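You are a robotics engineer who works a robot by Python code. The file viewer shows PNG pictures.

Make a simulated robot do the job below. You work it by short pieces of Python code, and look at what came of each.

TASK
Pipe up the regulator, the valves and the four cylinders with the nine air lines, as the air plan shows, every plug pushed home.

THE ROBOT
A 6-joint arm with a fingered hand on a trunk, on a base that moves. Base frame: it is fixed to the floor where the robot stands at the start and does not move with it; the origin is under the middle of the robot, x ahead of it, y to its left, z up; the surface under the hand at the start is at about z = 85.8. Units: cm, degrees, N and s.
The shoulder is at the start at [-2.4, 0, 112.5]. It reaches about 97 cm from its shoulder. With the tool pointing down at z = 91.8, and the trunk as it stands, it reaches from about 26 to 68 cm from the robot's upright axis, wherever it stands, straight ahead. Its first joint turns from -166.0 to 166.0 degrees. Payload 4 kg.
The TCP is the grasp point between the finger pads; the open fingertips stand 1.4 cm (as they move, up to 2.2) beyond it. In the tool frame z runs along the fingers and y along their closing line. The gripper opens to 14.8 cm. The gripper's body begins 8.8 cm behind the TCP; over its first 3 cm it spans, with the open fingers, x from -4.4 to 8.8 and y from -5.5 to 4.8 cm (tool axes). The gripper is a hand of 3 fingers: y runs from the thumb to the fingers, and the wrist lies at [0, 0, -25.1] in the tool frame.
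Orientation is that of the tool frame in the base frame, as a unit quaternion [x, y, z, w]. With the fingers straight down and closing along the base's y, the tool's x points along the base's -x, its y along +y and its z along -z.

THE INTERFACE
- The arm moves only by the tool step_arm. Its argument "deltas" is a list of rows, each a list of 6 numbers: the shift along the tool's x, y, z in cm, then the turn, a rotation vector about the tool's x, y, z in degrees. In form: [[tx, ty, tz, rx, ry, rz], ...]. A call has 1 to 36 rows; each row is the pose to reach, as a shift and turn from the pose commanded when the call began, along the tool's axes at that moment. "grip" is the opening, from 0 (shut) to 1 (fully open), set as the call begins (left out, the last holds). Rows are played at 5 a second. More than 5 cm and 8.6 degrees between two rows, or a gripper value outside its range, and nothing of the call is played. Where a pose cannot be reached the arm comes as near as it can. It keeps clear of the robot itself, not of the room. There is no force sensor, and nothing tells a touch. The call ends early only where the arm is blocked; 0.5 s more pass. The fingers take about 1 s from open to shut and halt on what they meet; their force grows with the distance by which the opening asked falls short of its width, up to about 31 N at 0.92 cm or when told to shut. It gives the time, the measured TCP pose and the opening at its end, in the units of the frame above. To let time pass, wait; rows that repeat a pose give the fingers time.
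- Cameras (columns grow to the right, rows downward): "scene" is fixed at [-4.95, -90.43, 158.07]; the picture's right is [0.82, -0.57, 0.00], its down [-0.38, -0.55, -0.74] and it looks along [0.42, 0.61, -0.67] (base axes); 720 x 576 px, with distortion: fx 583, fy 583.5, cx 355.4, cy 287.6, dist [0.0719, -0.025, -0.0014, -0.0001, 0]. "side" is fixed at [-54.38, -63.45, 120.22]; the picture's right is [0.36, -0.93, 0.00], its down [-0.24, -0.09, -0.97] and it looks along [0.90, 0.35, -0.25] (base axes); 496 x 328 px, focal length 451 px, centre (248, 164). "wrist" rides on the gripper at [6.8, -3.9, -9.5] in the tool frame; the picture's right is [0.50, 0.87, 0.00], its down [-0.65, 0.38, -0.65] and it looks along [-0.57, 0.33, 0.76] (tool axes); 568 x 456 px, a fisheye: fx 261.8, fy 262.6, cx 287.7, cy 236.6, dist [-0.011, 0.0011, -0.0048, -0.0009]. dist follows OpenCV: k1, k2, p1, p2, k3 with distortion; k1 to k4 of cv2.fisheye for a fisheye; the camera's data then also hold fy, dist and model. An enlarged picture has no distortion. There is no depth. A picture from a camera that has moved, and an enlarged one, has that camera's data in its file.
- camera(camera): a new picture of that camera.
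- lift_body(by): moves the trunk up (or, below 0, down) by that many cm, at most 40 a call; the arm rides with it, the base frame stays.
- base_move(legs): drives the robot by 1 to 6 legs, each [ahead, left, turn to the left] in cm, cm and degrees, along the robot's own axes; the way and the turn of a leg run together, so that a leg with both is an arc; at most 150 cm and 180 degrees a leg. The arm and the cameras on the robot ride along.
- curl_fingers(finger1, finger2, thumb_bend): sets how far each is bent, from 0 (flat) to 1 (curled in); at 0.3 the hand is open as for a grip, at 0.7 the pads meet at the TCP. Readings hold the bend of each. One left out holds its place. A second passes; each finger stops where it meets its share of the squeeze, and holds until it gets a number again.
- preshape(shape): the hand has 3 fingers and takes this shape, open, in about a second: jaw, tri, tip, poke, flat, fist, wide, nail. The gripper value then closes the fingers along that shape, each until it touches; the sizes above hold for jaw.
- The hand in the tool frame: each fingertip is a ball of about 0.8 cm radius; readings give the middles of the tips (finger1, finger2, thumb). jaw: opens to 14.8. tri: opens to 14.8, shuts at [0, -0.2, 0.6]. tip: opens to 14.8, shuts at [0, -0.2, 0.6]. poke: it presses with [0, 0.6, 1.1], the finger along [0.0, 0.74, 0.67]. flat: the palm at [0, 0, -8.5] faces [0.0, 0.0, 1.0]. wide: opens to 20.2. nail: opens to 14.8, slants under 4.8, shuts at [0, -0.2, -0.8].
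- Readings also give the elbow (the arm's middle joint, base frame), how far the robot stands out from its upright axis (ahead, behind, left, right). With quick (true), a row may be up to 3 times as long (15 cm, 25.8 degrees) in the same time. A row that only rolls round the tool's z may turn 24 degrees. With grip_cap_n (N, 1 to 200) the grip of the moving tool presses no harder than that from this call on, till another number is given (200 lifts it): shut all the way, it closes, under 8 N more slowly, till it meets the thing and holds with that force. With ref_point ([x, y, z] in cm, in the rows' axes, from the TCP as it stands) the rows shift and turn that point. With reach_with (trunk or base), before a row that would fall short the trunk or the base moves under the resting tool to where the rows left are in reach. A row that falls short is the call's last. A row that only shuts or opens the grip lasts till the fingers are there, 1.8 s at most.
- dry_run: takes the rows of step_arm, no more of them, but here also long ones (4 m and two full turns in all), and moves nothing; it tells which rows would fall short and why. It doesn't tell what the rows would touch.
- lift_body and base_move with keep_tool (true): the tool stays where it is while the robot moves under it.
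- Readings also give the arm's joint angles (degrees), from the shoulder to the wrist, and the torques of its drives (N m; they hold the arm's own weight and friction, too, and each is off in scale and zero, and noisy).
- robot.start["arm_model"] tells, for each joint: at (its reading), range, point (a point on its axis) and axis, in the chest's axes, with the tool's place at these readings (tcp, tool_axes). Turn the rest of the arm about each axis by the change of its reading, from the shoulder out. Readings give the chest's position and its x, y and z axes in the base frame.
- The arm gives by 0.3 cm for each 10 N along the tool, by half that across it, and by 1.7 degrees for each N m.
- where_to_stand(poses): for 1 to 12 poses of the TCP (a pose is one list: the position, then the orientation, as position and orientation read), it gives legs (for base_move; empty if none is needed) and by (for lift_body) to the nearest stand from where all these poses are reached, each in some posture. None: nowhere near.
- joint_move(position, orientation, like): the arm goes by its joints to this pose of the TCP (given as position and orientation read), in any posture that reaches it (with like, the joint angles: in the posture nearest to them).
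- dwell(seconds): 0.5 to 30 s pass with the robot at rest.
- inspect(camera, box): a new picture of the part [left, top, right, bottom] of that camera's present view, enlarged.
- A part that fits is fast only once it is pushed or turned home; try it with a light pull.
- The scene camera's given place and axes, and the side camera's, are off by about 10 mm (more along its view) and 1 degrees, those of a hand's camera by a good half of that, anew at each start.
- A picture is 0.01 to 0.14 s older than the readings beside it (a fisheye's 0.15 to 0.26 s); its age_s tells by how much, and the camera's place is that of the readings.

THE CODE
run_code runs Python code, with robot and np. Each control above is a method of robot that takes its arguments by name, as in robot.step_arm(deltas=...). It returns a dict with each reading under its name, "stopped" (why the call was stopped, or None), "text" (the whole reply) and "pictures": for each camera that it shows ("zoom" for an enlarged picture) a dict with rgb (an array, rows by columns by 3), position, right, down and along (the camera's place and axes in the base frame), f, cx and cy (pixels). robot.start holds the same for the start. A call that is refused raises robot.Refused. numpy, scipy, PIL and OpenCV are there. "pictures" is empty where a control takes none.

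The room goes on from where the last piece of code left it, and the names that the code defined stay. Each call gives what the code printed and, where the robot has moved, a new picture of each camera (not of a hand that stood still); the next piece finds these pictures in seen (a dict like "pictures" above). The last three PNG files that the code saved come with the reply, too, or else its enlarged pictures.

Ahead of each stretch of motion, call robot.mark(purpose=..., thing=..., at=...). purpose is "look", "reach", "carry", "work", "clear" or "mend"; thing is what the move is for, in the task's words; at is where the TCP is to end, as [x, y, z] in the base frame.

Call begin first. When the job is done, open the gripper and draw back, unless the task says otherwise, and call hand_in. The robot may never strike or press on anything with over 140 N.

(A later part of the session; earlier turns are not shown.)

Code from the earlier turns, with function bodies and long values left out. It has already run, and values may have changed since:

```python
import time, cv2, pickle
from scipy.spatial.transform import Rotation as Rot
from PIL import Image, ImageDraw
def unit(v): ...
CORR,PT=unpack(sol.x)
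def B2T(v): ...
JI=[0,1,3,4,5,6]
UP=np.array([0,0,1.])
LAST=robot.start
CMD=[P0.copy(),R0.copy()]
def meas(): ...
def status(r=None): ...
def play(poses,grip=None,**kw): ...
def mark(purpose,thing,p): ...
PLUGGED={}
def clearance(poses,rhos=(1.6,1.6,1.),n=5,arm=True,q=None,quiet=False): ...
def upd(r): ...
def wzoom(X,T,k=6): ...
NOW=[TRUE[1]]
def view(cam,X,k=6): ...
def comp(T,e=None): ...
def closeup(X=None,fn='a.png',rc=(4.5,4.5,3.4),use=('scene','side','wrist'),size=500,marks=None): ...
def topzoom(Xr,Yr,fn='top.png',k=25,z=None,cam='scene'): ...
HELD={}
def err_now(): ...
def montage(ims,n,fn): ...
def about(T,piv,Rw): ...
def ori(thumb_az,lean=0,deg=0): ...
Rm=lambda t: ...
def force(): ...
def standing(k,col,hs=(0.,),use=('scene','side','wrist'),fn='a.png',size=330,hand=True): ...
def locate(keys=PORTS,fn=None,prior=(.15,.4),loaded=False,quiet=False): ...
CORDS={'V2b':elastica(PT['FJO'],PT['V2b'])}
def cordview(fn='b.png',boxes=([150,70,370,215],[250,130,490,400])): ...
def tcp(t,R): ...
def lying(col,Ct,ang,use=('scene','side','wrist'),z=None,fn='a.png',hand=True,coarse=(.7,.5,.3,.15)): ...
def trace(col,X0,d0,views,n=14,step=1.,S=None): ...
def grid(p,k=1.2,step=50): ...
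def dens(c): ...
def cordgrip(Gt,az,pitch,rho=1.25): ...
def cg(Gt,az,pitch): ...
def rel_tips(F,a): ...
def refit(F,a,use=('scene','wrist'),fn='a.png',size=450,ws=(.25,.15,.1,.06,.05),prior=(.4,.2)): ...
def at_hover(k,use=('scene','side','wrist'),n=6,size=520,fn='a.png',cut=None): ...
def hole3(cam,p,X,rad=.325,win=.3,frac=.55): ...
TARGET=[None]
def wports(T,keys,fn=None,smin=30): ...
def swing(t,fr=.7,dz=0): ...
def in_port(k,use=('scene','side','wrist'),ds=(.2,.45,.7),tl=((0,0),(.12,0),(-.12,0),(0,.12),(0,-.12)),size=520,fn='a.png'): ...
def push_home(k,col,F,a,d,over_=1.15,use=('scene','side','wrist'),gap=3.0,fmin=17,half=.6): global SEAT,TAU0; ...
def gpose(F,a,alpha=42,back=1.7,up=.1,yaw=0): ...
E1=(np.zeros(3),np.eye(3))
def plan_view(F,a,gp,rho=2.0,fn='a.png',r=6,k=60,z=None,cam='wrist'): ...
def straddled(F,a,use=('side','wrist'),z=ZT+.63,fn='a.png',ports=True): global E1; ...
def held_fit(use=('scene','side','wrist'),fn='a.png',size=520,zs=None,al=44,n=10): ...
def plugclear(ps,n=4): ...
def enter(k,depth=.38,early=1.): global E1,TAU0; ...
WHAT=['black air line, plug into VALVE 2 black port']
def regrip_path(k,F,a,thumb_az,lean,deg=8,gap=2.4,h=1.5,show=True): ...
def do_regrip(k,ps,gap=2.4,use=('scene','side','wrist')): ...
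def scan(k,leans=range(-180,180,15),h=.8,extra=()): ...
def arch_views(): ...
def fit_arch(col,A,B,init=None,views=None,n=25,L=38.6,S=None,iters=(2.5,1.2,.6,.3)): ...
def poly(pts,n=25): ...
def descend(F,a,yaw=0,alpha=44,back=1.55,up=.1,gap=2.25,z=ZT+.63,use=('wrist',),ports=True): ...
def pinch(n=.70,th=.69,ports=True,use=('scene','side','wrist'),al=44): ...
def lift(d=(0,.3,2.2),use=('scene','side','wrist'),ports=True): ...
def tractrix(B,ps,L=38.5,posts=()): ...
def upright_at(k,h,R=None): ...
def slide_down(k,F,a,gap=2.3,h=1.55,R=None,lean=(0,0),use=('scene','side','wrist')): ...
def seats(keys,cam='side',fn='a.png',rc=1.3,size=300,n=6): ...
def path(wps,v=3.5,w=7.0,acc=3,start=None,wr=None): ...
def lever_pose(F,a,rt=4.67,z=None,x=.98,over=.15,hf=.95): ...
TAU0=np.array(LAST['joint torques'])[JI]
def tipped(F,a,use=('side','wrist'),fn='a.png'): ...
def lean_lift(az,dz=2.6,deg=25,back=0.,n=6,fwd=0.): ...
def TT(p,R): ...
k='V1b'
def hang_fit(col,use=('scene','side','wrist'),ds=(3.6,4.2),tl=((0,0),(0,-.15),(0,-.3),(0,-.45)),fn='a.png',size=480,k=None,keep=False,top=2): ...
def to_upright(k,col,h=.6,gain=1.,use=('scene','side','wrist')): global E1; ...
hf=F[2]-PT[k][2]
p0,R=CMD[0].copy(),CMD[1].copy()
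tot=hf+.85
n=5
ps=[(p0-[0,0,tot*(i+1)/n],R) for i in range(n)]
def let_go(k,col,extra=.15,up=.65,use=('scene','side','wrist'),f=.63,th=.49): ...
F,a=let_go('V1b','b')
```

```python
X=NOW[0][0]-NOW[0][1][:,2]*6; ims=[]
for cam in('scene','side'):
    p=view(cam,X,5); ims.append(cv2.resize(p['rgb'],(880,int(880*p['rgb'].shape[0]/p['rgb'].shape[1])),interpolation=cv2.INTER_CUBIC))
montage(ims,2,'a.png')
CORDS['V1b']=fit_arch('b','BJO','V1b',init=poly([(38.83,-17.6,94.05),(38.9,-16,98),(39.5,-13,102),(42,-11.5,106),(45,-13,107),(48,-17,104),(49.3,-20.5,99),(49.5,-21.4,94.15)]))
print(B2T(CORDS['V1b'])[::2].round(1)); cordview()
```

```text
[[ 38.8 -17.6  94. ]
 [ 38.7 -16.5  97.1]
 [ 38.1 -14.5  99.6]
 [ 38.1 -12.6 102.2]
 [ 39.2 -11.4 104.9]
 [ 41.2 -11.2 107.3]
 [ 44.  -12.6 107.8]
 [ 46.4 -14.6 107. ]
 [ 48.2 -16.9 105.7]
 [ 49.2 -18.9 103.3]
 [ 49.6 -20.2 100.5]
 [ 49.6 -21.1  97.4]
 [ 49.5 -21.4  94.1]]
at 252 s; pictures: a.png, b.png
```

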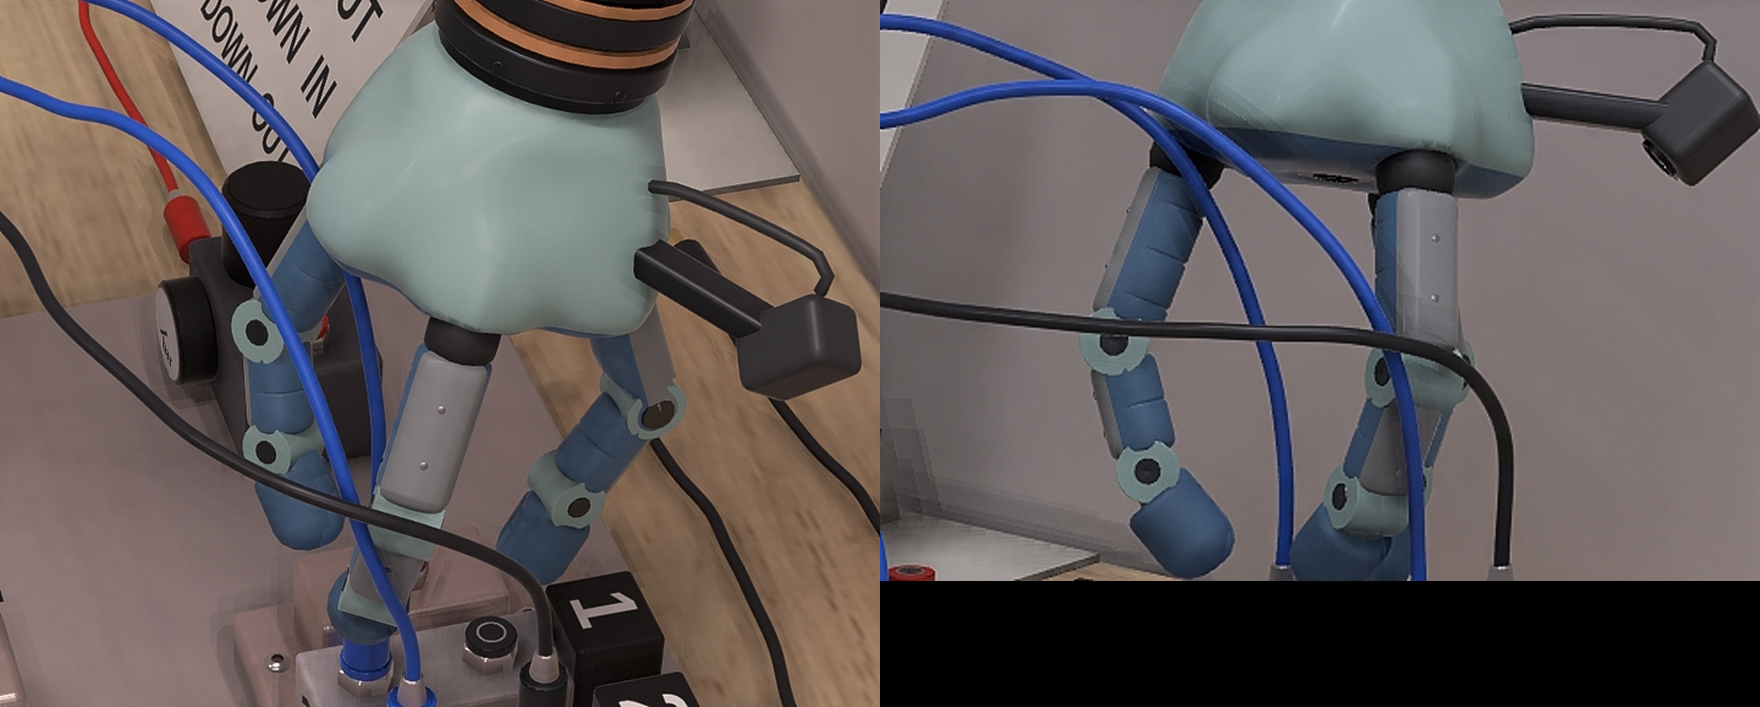

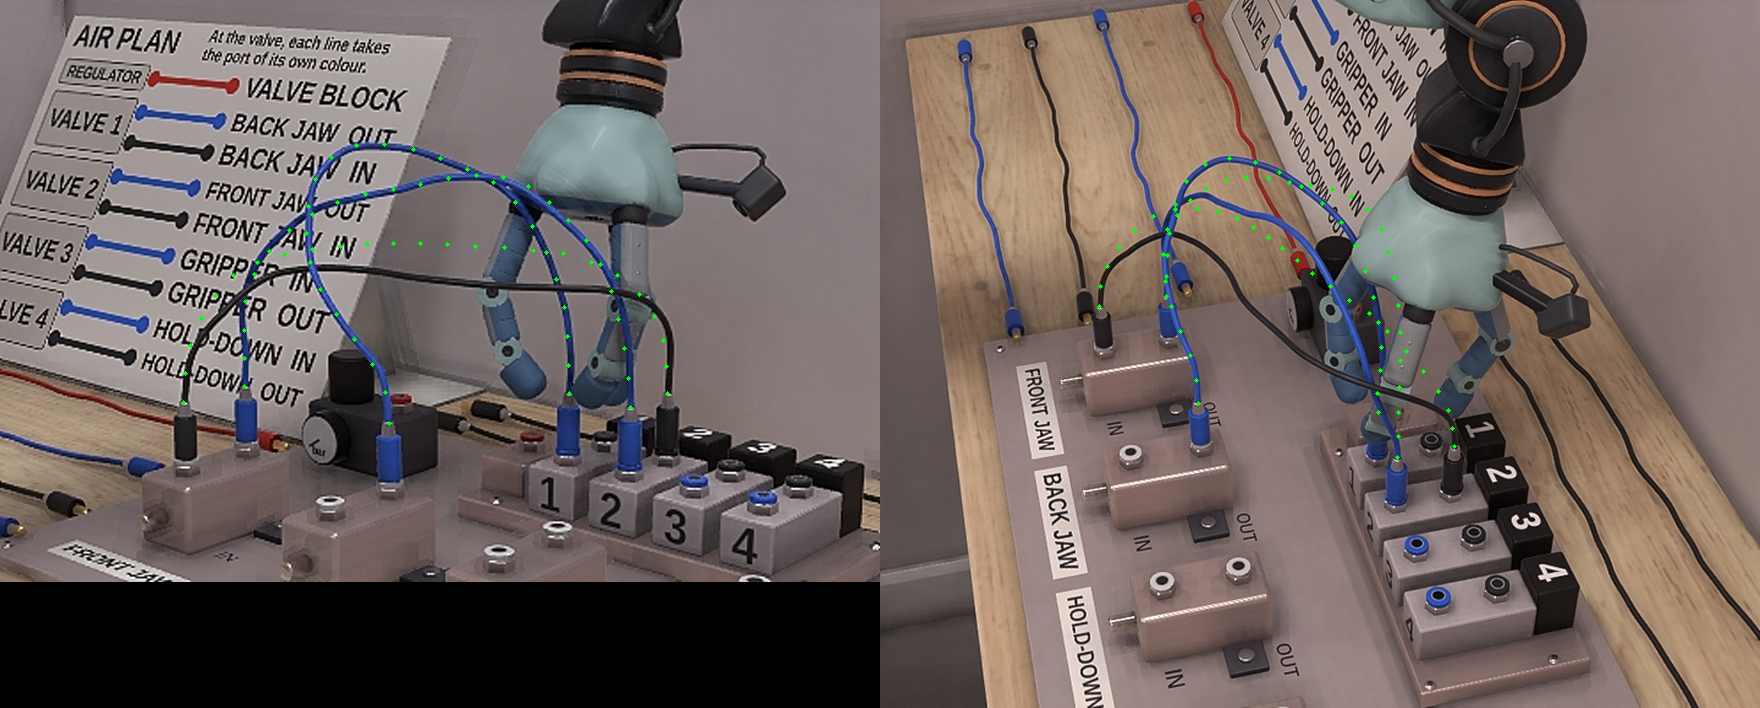

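```python
Fk,ak=lying('k',(33.95,4.6),-91,use=('scene','side'),hand=False,fn='b.png',coarse=(.15,))
Lp=lever_pose(Fk,ak,rt=4.66,over=0.,hf=1.05); Hh=(Lp[0]+[0,0,2.2],Lp[1]); print(B2T(Hh[0]))
def azof(R): t=B2T(-R[:,1]); return np.degrees(np.arctan2(t[1],t[0]))
wps=[TT((53.3,-21.0,97),CMD[1]),TT((57,-18.5,102),ori(20,6,9)),TT((56.5,-10,107),ori(70)),TT((48,0,106.5),ori(150)),TT((38,6,99),ori(225)),TT((34.2,7,92),ori(262)),Hh]
ps=path(wps,v=4.5,w=8.3,acc=3); b,q=clearance(ps,(2.05,2.1,4.7),n=7)
```

```text
front [33.98  3.28 85.76] dir -91.5 [59, 17, 2, 60, 10, 2] score 79
[34.079  6.993 88.999]
36 rows; clear: [(-0.76, 'cordV2k', 'f0_6', 1), (-0.7, 'cordV2b', 'f0_5', 0), (0.57, 'cordV1b', 'f1_12', 0), (0.73, 'plugV1b', 'f1_0', 0), (1.11, 'plugV2b', 'f0_2', 0), (1.6, 'sol', 'f2_0', 0), (1.99, 'portV1k', 'f2_0', 0)]
   ik err 0.00 qmin [  6.  10.   0.  56.  -9.  25. -70.] qmax [ 40.  47.   0. 130.   4.  82. 157.] max step 8.0 end [  6.  19.   0. 130.  -9.  25. -65.]
at 252 s; pictures: b.png
```

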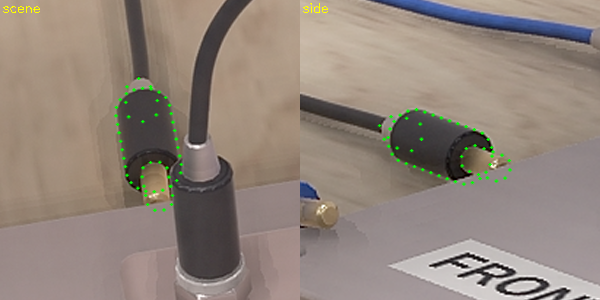

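```python
WHAT[0]='first plug of a black line, for BACK JAW IN'; mark('reach',WHAT[0],Hh[0])
r=play(ps+[Hh]*2); status(); TARGET[0]=None; locate()
Fk,ak=lying('k',B2T(Fk-ak*1.2)[:2],-91,fn='a.png',coarse=(.2,.15)); closeup(Fk,fn='b.png',rc=(3.5,3.5,3.))
```

```text
t 260.4 stopped None TCP(table) [34.08  7.02 88.89] err [ 0.    0.02 -0.11] [ 0.39 -0.28  0.06] gap 4.52 bend [0.63, 0.63, 0.49]
   tips [[1.78, 1.14, 0.62], [-1.81, 1.1, 0.52], [0.02, -4.71, 0.61]] q [6.0, 19.5, 0.0, 129.6, -8.2, 24.6, -65.9] tau [-0.7, -14.97, -0.44, -2.02, 0.01, 0.03, -0.05]
located by 1 ports: true-cmd [-0.06  0.05 -0.09] [-0.07 -0.32  0.16] res 0.0
front [33.9   3.23 85.76] dir -92.7 [33, 13, 0, 60, 10, 1, 63, 35, 14] score 116
at 260 s; pictures: scene, wrist, side, a.png, b.png
```

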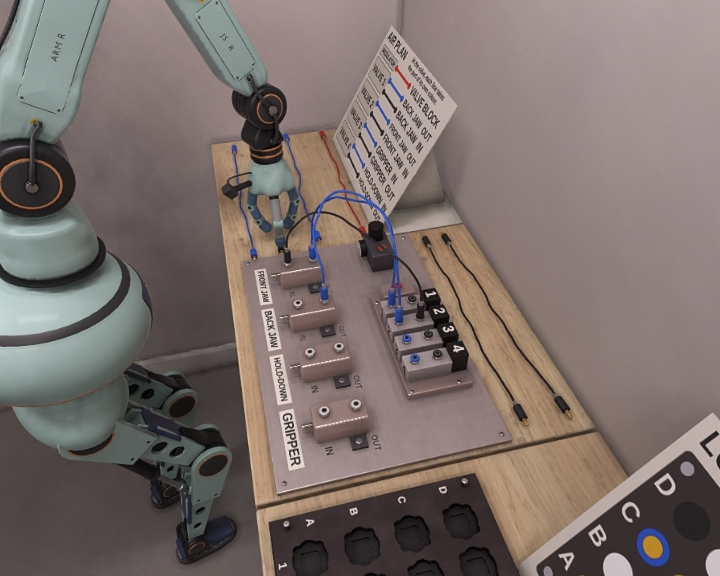

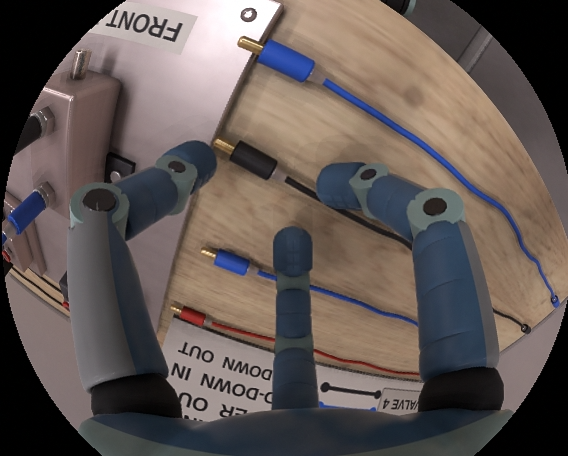

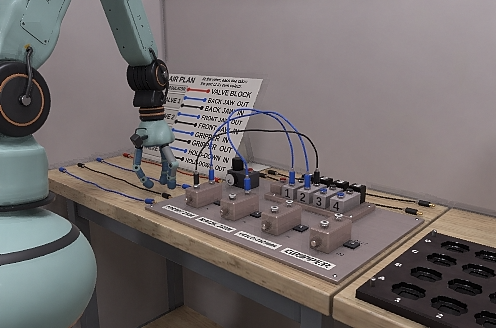

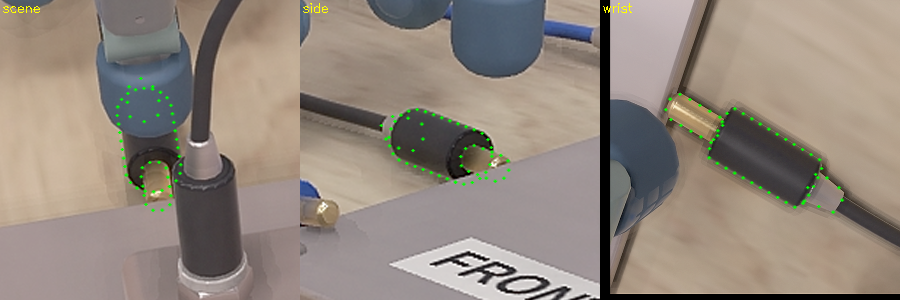

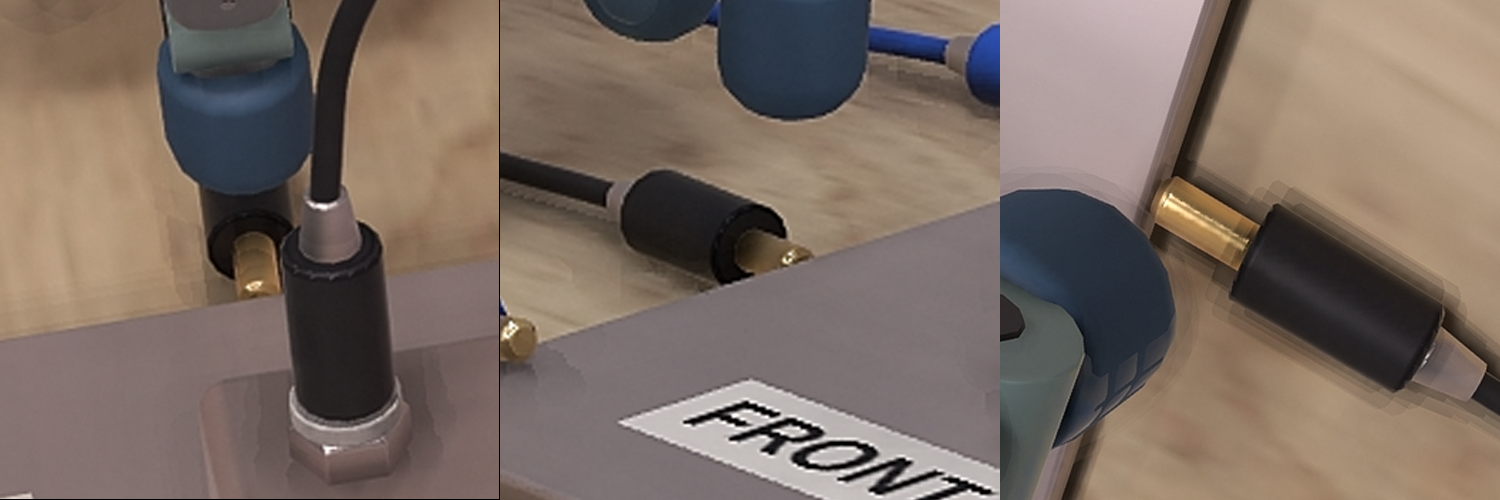

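```python
def lever(F,a,col,slide=0.,z=None,over=.42,hf=1.05,use=('side','wrist'),x=.98,G=None):
    global E1,TAU0
    E1=err_now(); rt=-LAST['fingertips'][2][1]; ah=unit(a*[1,1,0]); TAU0=np.array(LAST['joint torques'])[JI]
    LP=lambda s,o:comp(lever_pose(F-ah*s,a,rt=rt,z=z,x=x,over=o,hf=hf),E1)
    g0=LP(0,-.02); up=(g0[0]+[0,0,.6],g0[1]); ps=path([up,g0],v=1.2,w=5,acc=1.5)
    ps+=[LP(slide*t,o) for t,o in([(.15,0.),(.42,.05),(.72,.18),(.93,over-.08),(1,over)] if slide else [(0,over*.5),(0,over)])]
    mark('reach',WHAT[0],ps[-1][0]); play(ps+ps[-1:]*2); print('force',force(),LAST['fingertips']); TARGET[0]=None
    m=meas(); NOW[0]=((m[0]+CMD[0]+E1[0])/2*[1,1,0]+m[0]*[0,0,1],E1[1]@CMD[1]); return tipped(F-ah*slide,a,use)
F,a=lever(Fk,ak,'k',slide=1.25,x=.95)
```

```text
force [-0.2  0.1  1.5] [[1.78, 1.14, 0.62], [-1.81, 1.1, 0.52], [-0.02, -4.53, 0.55]]
  97 [40, 0, 3, 64, 4, 15] [34.17  4.7  85.79] pitch 9.0
tips along [-4.57 -4.62  0.98] side [ 2.04 -1.55  0.11] up [-0.32 -0.23  0.63] z [86.19 86.29 86.26]
at 263 s; pictures: scene, wrist, side, a.png
```

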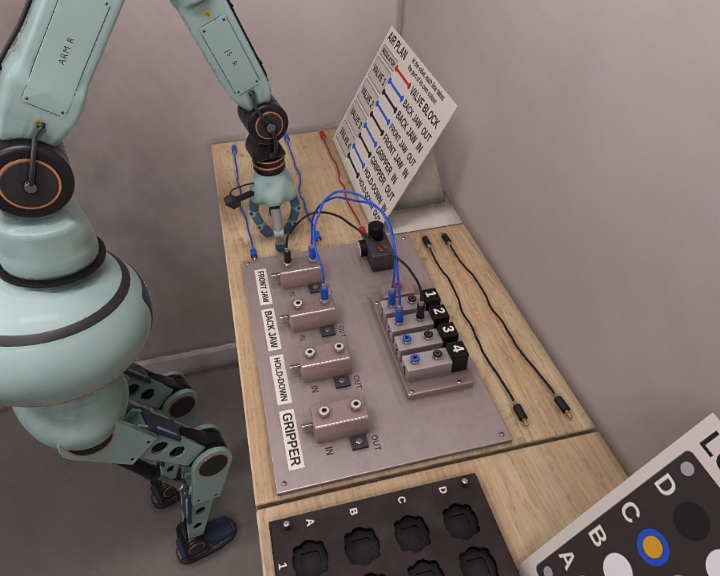

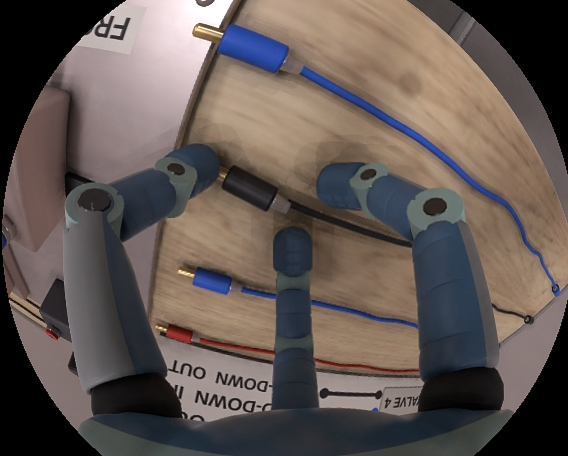

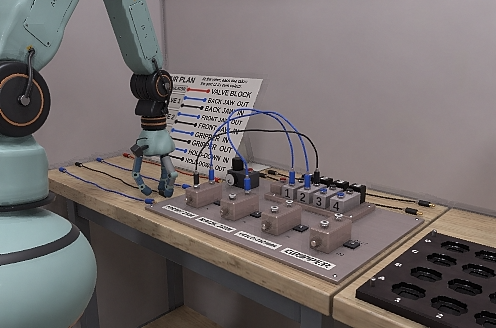

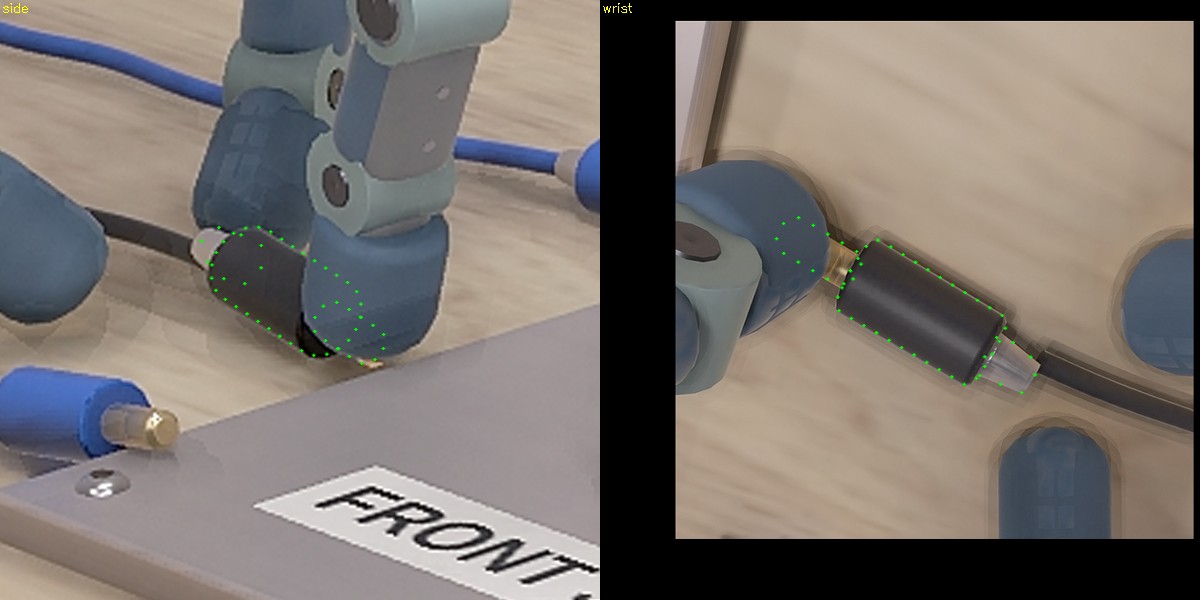

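```python
def press_more(F,a,dt=.25,df=.05,use=('side','wrist'),side=0.,back=0.):
    ah=unit(a*[1,1,0]); piv=CMD[0]+CMD[1]@np.array([0,1.1,.6]); ang=(dt-df)/5.7
    p,R=about((CMD[0],CMD[1]),piv,Rot.from_rotvec(np.cross(UP,ah)*ang).as_matrix()); g=(p-[0,0,df]+np.cross(ah,UP)*side-ah*back,R)
    play([g]*3); print('force',force(),LAST['fingertips']); m=meas(); NOW[0]=((m[0]+CMD[0]+E1[0])/2*[1,1,0]+m[0]*[0,0,1],E1[1]@CMD[1]); return tipped(F,a,use)
F,a=press_more(F,a,.27,.07)
```

```text
force [ 0.1 -0.4 -0.7] [[1.78, 1.14, 0.62], [-1.81, 1.1, 0.52], [0.06, -4.7, 0.5]]
  48 [37, 0, 2, 54, 15, 4] [34.38  4.96 85.79] pitch 0.7
tips along [-4.39 -4.34  1.46] side [ 2.17 -1.42  0.47] up [0.24 0.34 0.22] z [86.08 86.18 86.  ]
at 264 s; pictures: scene, wrist, side, a.png
```

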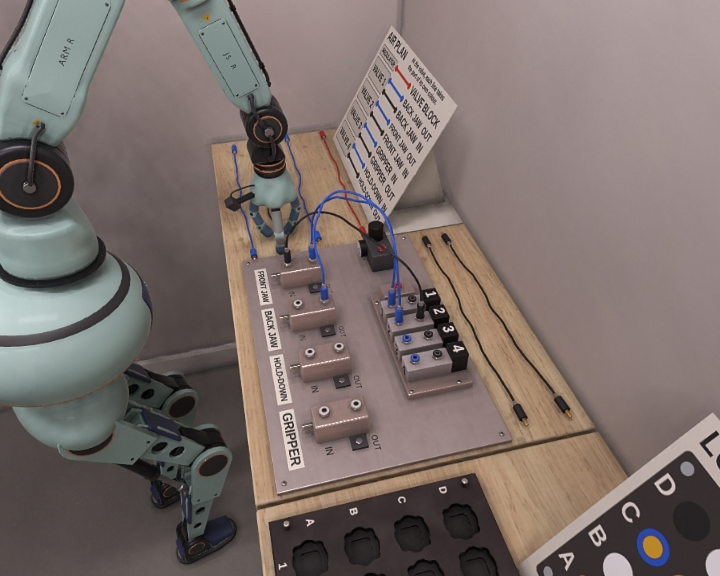

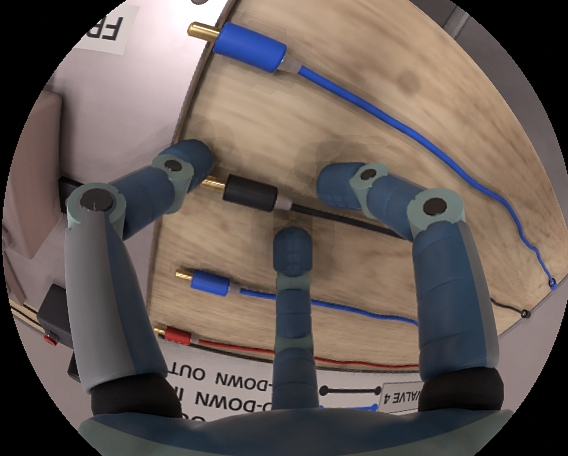

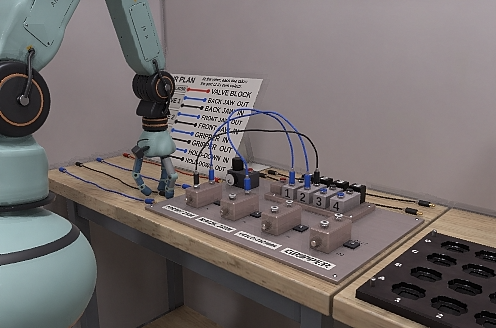

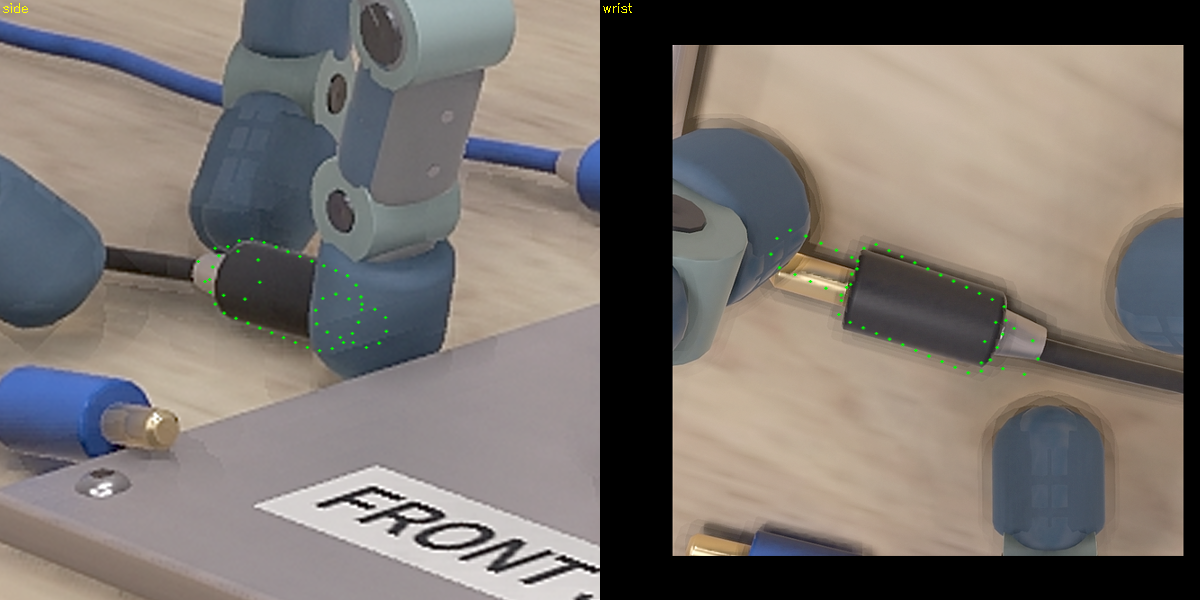

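```python
locate(quiet=True)
Fk,ak=lying('k',(34.2,6.3),-80,use=('side','wrist'),fn='a.png',coarse=(.3,.2,.15)); rel_tips(Fk,ak)
p=wzoom(Fk,NOW[0],4); Image.fromarray(p['rgb']).resize((900,900),Image.BICUBIC).save('b.png')
```

```text
front [34.56  4.95 85.75] dir -83.4 [35, 0, 4, 65, 20, 14] score 91
tips along [-4.66 -4.03  1.38] side [ 1.65 -1.89  0.9 ] up [0.33 0.43 0.25] z [86.09 86.19 86.  ]
at 264 s; pictures: a.png, b.png
```

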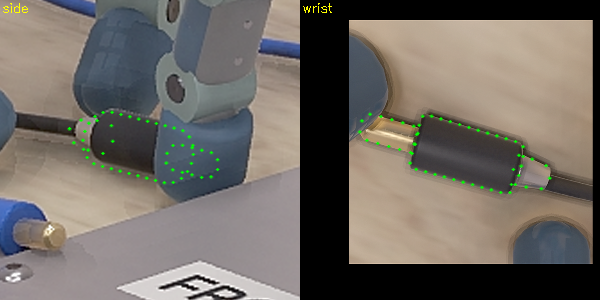

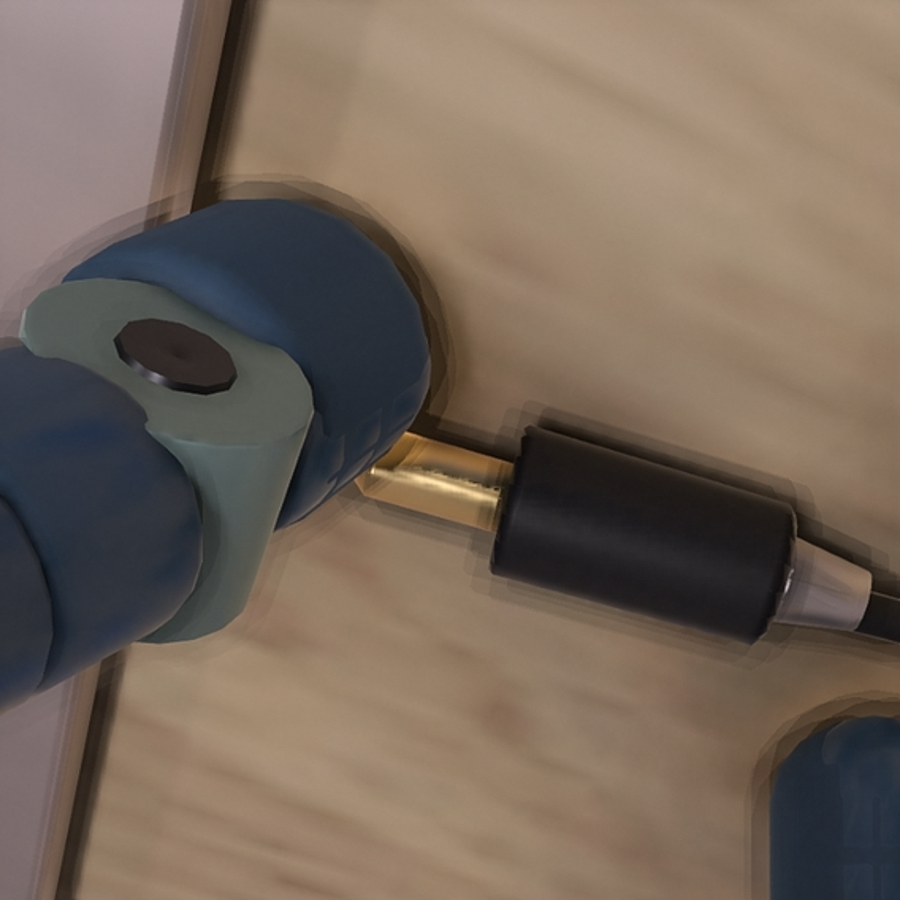

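```python
def lever(F,a,col,slide=0.,z=None,over=.45,hf=.95,use=('side','wrist'),x=.8,pre=(),purpose='reach'):
    global E1,TAU0
    E1=err_now(); th=LAST['fingertips'][2]; rt=-th[1]; ah=unit(a*[1,1,0]); TAU0=np.array(LAST['joint torques'])[JI]
    def LP(s,o):
        p,R=lever_pose(F-ah*s,a,rt=rt,z=z,x=x,over=over,hf=hf); return comp((p+[0,0,over-o]-R[:,0]*th[0]*.6-R[:,2]*(th[2]-.6)*.5,R),E1)
    g0=LP(0,-.1); up=(g0[0]+[0,0,.35],g0[1]); ps=path(list(pre)+[up,g0],v=1.2,w=5,acc=1.5)
    ps+=[LP(slide*t,o) for t,o in([(.15,-.03),(.45,.0),(.75,.12),(.95,over-.1),(1,over)] if slide else [(0,over*.45),(0,over)])]
    mark(purpose,WHAT[0],ps[-1][0]); play(ps+ps[-1:]*2); print('force',force(),LAST['fingertips']); TARGET[0]=None
    m=meas(); NOW[0]=((m[0]+CMD[0]+E1[0])/2*[1,1,0]+m[0]*[0,0,1],E1[1]@CMD[1]); return tipped(F-ah*slide,a,use)
F,a=lever(Fk,ak,'k',pre=[(CMD[0]+[0,0,.95],CMD[1])],purpose='mend')
```

```text
force [-0.2 -2.9  5.4] [[1.78, 1.14, 0.62], [-1.81, 1.1, 0.52], [0.01, -4.63, 0.57]]
  108 [47, 14, 6, 59, 5, 15] [34.5   5.01 85.75] pitch 15.9
tips along [-4.84 -4.93  0.63] side [ 1.76 -1.83 -0.18] up [-0.82 -0.74  0.87] z [86.28 86.39 86.41]
at 267 s; pictures: scene, wrist, side, a.png
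```

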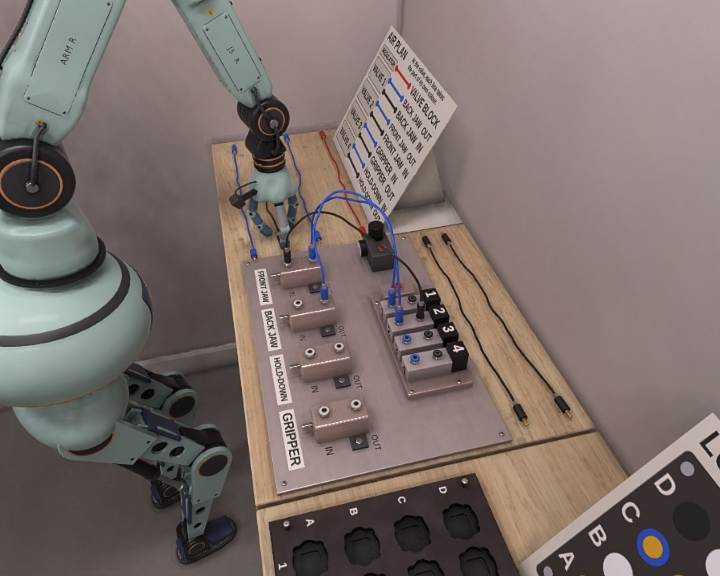

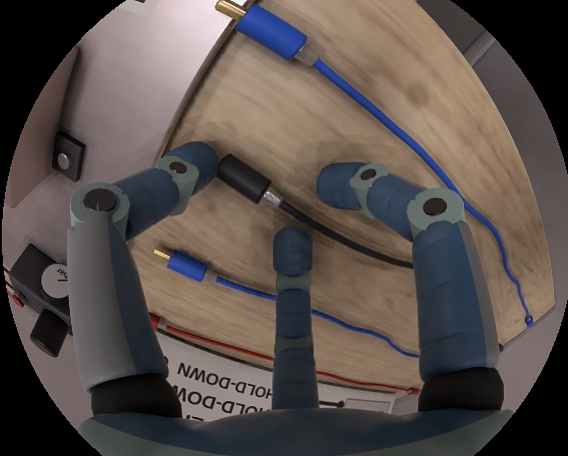

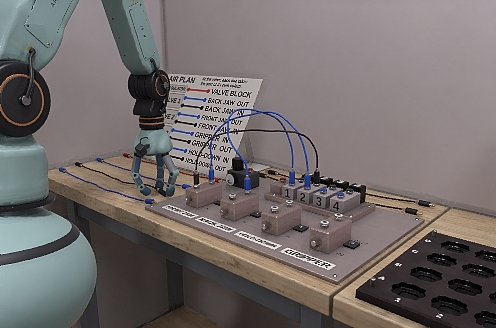

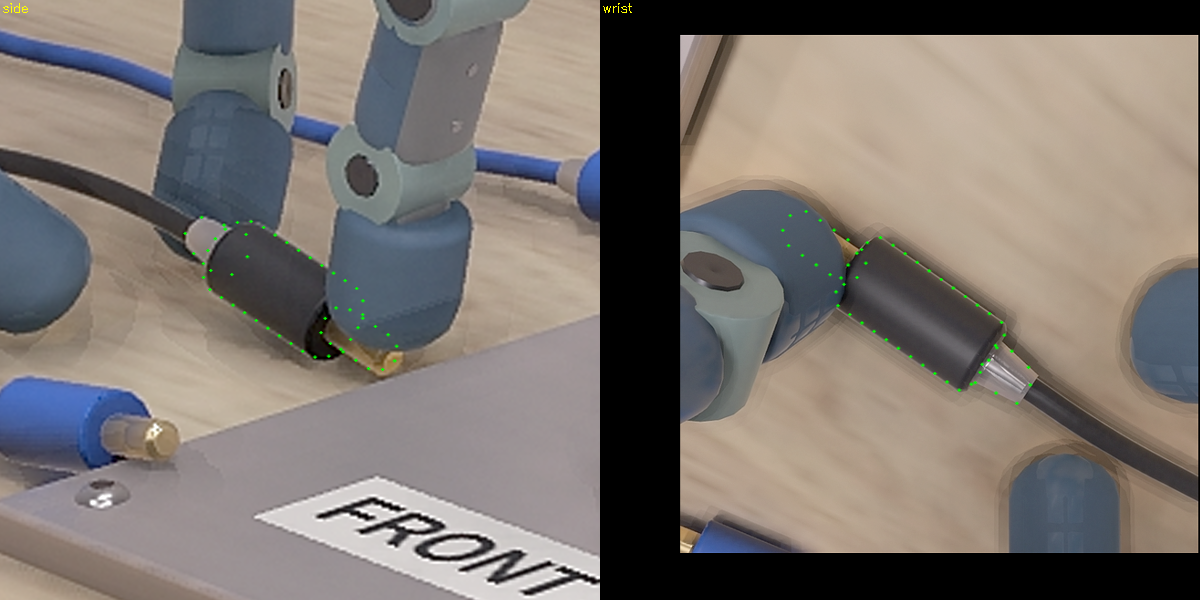

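```python
def cradle(a,dz=2.6,deg=25,fwd=0.):
    t=B2T(a); az=np.degrees(np.arctan2(t[1],t[0])); mark('reach',WHAT[0],CMD[0]); upd(robot.curl_fingers(finger1=.69,finger2=.69)); print(LAST['fingertips'])
    ps=lean_lift(az,dz,deg,fwd=fwd); clearance(ps,(.9,.9,4.6),n=4); mark('carry',WHAT[0],ps[-1][0]); play(ps+ps[-1:]); NOW[0]=meas(); print(LAST['fingertips'],LAST['joint angles']); closeup(NOW[0][0]+NOW[0][1][:,2]*1.5,rc=(5,5,4.5))
clearance(lean_lift(-83),(.9,.9,4.6))
cradle(a)
```

```text
6 rows; clear: [(0.45, 'table', 'f1_0', 0), (1.56, 'board', 'f2_0', 0), (5.95, 'FJ', 'f2_8', 0), (7.35, 'portFJI', 'f2_8', 0), (7.45, 'plugFJI', 'f2_8', 0)]
   ik err 0.00 qmin [ -9.  22.   0. 124. -38.  21. -81.] qmax [  6.  25.   0. 129.  -0.  42. -33.] max step 16.0 end [ -9.  25.   0. 124. -38.  42. -33.]
[[0.87, 0.5, 0.59], [-0.97, 0.52, 0.65], [0.03, -4.74, 0.33]]
6 rows; clear: [(0.45, 'table', 'f1_0', 0), (1.56, 'board', 'f2_0', 0), (5.95, 'FJ', 'f2_8', 0), (7.35, 'portFJI', 'f2_8', 0)]
   ik err 0.00 qmin [ -9.  22.   0. 123. -37.  21. -81.] qmax [  6.  25.   0. 129.  -0.  43. -35.] max step 15.0 end [ -9.  25.   0. 123. -37.  43. -35.]
[[0.87, 0.5, 0.59], [-0.97, 0.52, 0.65], [-0.04, -4.74, 0.64]] [-8.8, 25.3, 0.0, 122.9, -37.5, 42.5, -34.5]
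at 270 s; pictures: scene, wrist, side, a.png
```

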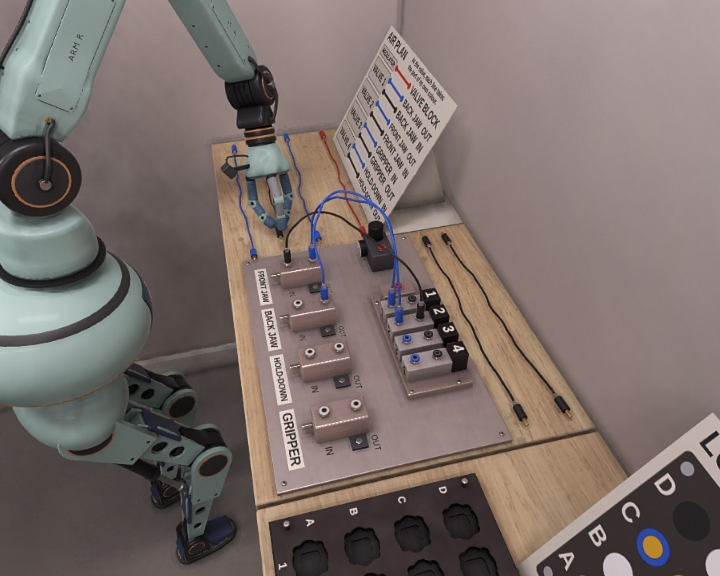

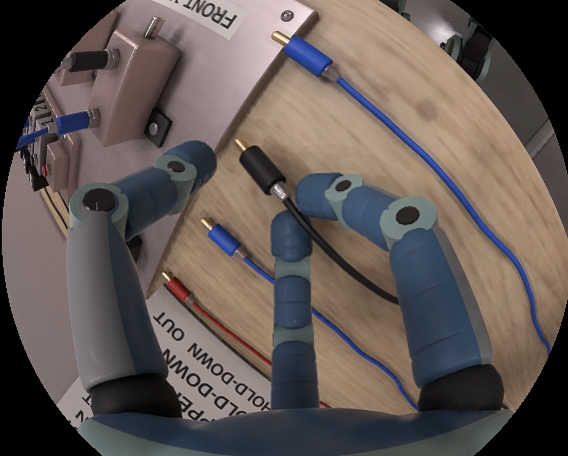

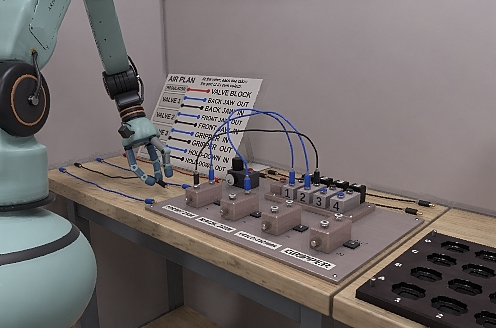

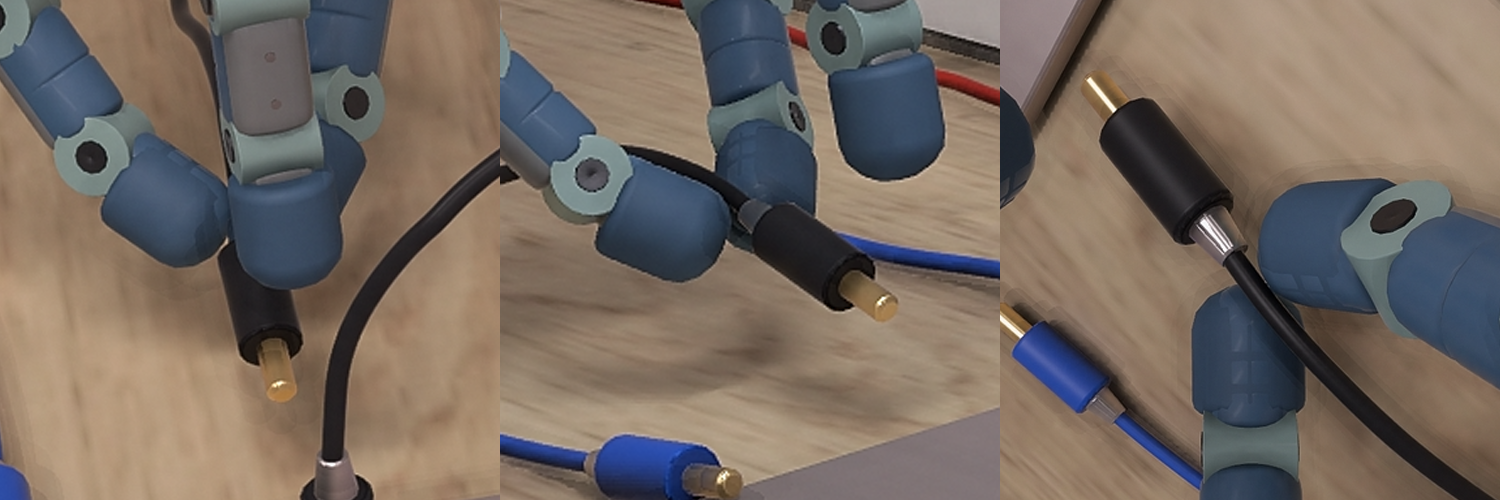

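```python
F,a=hang_fit('k',ds=(4.0,4.5),tl=((0,-.7),(0,-1.),(0,-1.3)),size=450)
print('boot end',(HELD['F']-HELD['a']*3.18).round(2),'barrel top',(HELD['F']-HELD['a']*2.4).round(2))
```

```text
115 [45, 26, 1, 60, 24, 6, 64, 24, 11] tip [34.28  3.93 87.63] axis [ 0.049 -0.946 -0.32 ] F [ 0.39 -2.75  2.93] [ 0.05 -0.71  0.7 ]
  84 [36, 5, 1, 61, 28, 10, 33, 8, 6] tip [34.68  4.   87.51] axis [ 0.24  -0.877 -0.417] F [ 0.22 -2.78  2.94] [-0.15 -0.63  0.76]
boot end [ 0.24 -0.49  0.71] barrel top [ 0.28 -1.04  1.25]
at 270 s; pictures: a.png
```

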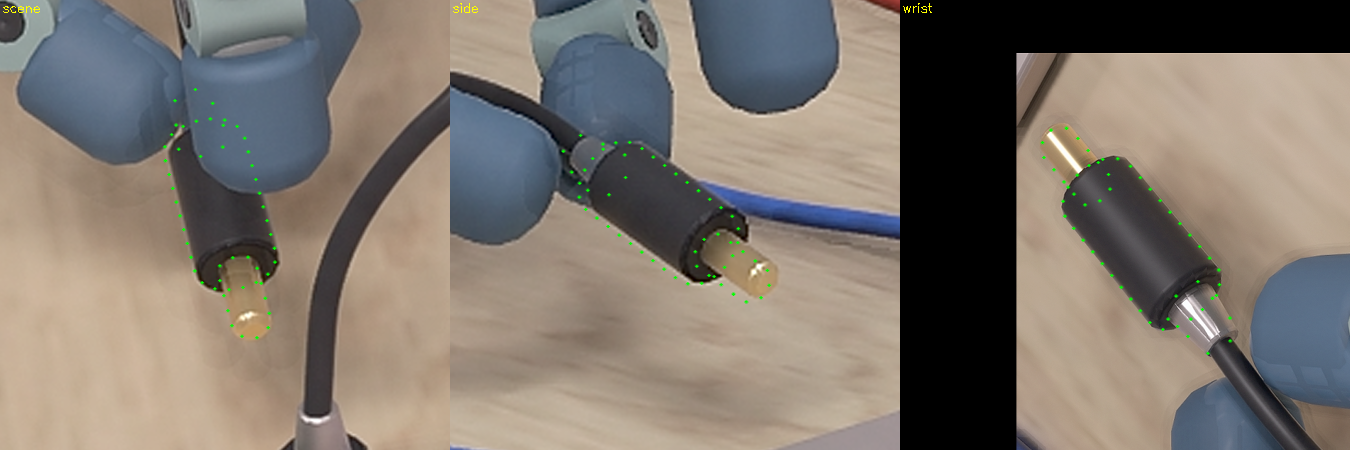

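```python
r=upd(robot.curl_fingers(thumb_bend=.705)); status(); NOW[0]=meas()
F,a=hang_fit('k',ds=(3.6,4.1),tl=((0,-.1),(0,-.3),(0,-.5)),size=450)
```

```text
t 271.2 stopped None TCP(table) [34.21  8.84 89.44] err [-0.02 -0.06 -0.02] [ 0.03 -0.15 -0.05] gap 0.21 bend [0.68, 0.69, 0.7]
   tips [[0.95, 0.54, 0.55], [-0.97, 0.52, 0.65], [-0.02, -0.91, 0.62]] q [-8.8, 25.3, 0.0, 122.9, -37.4, 42.5, -34.5] tau [-0.67, -16.01, -0.18, -2.0, -0.14, 0.42, -0.07]
  94 [60, 29, 3, 62, 32, 6, 28, 12, 0] tip [34.06  5.8  85.03] axis [ 0.036 -0.498 -0.866] F [ 0.41 -0.71  4.09] [ 0.01 -0.08  1.  ]
  78 [56, 27, 3, 62, 33, 5, 27, 10, 0] tip [34.25  5.67 85.12] axis [ 0.107 -0.557 -0.824] F [ 0.31 -0.79  4.08] [-0.06 -0.15  0.99]
at 271 s; pictures: scene, wrist, side, a.png
```

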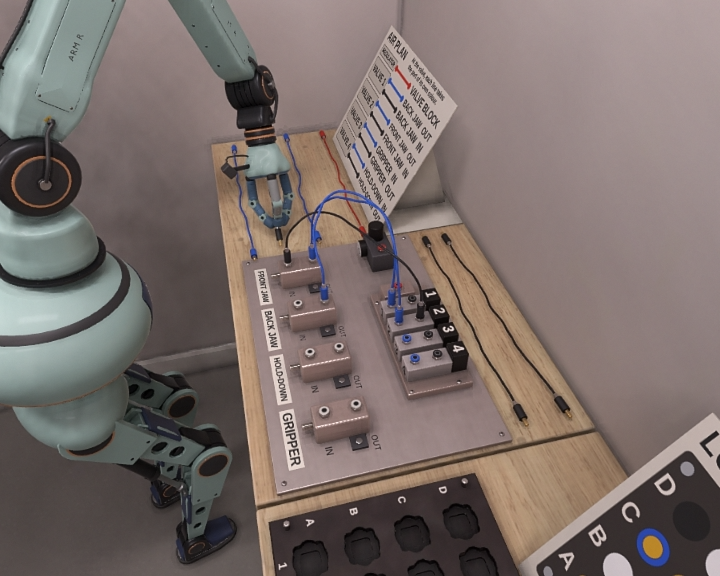

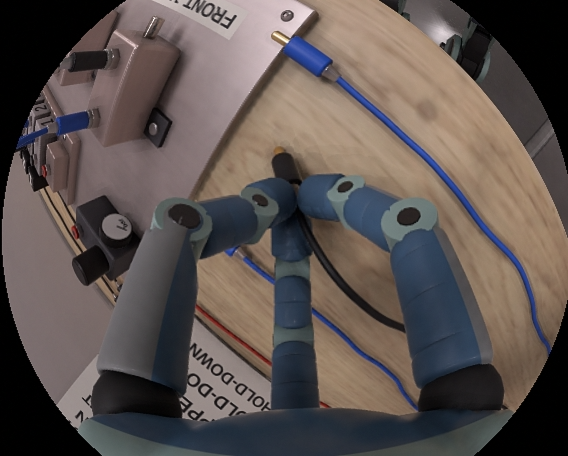

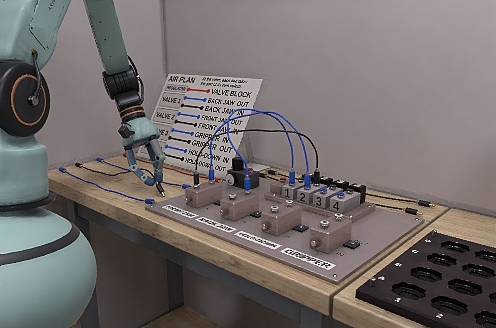

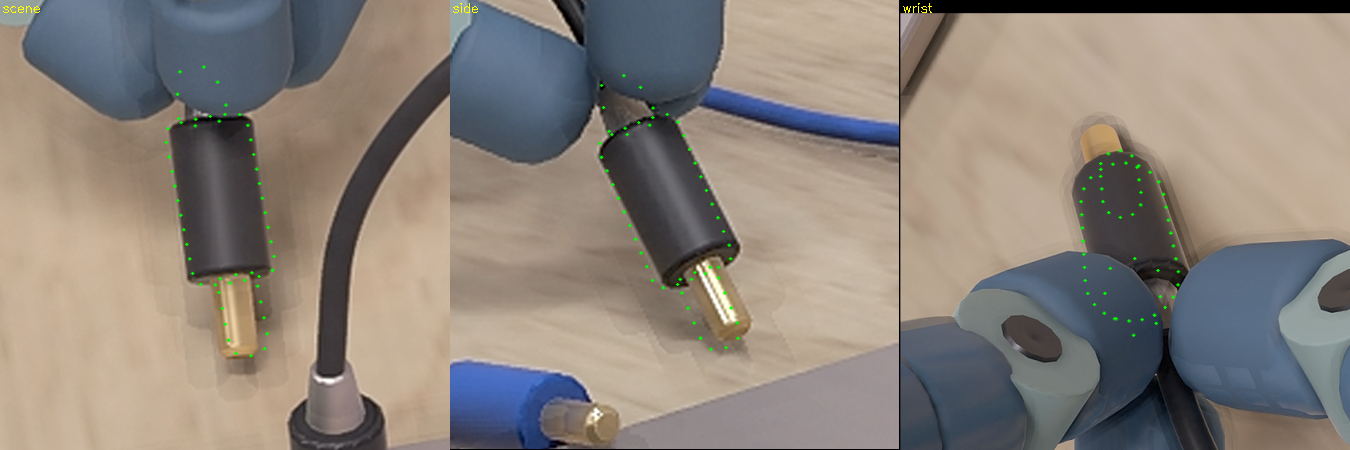

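```python
def update_arches():
    V=arch_views()
    for k_,(A,col) in ENDS.items():
        if k_ in CORDS: CORDS[k_]=fit_arch(col,A,k_,init=CORDS[k_],views=V,iters=(1.5,.8,.4))
ENDS={'V2b':('FJO','b'),'V2k':('FJI','k'),'V1b':('BJO','b')}
update_arches(); cordview()
HELD.update(F=np.array([0.1,-.7,4.15]),a=unit(np.array([0,-.2,1.])),col='k')
k='BJI'; H=comp(upright_at(k,1.0,ori(-57)),E1)
wps=[TT((32.8,6,94.5),ori(-80,100,16)),TT((30,-1,98),ori(-72,100,4)),TT((29.5,-9,98.8),ori(-62,-60,5)),TT((31.8,-15.5,98),ori(-57,-57,10)),H]
ps=path(wps,v=3.2,w=6.5,acc=4); b,q=clearance(ps,(.9,.9,.9),n=6); plugclear(ps,4); print(tractrix((33,45),ps,posts=[(33.6,-6.4)]))
```

```text
15 rows; clear: [(0.89, 'cordV1b', 'f1_7', 14), (3.14, 'table', 'f1_0', 0), (3.44, 'plugBJO', 'f2_0', 14), (3.74, 'cordV2k', 'f1_4', 8), (4.48, 'plugFJI', 'f2_0', 7), (4.91, 'portBJI', 'f2_0', 14)]
   ik err 0.00 qmin [  -9.    0.    0.  114.  -37.   34. -162.] qmax [ 51.  24.   0. 137.  14.  53. -36.] max step 20.0 end [  51.   19.    0.  114.   14.   53. -162.]
   plug: [(0.35, 'table'), (1.17, 'portBJI'), (2.02, 'BJ'), (3.51, 'board')]
[31.8 16.2]
at 273 s; pictures: b.png
```

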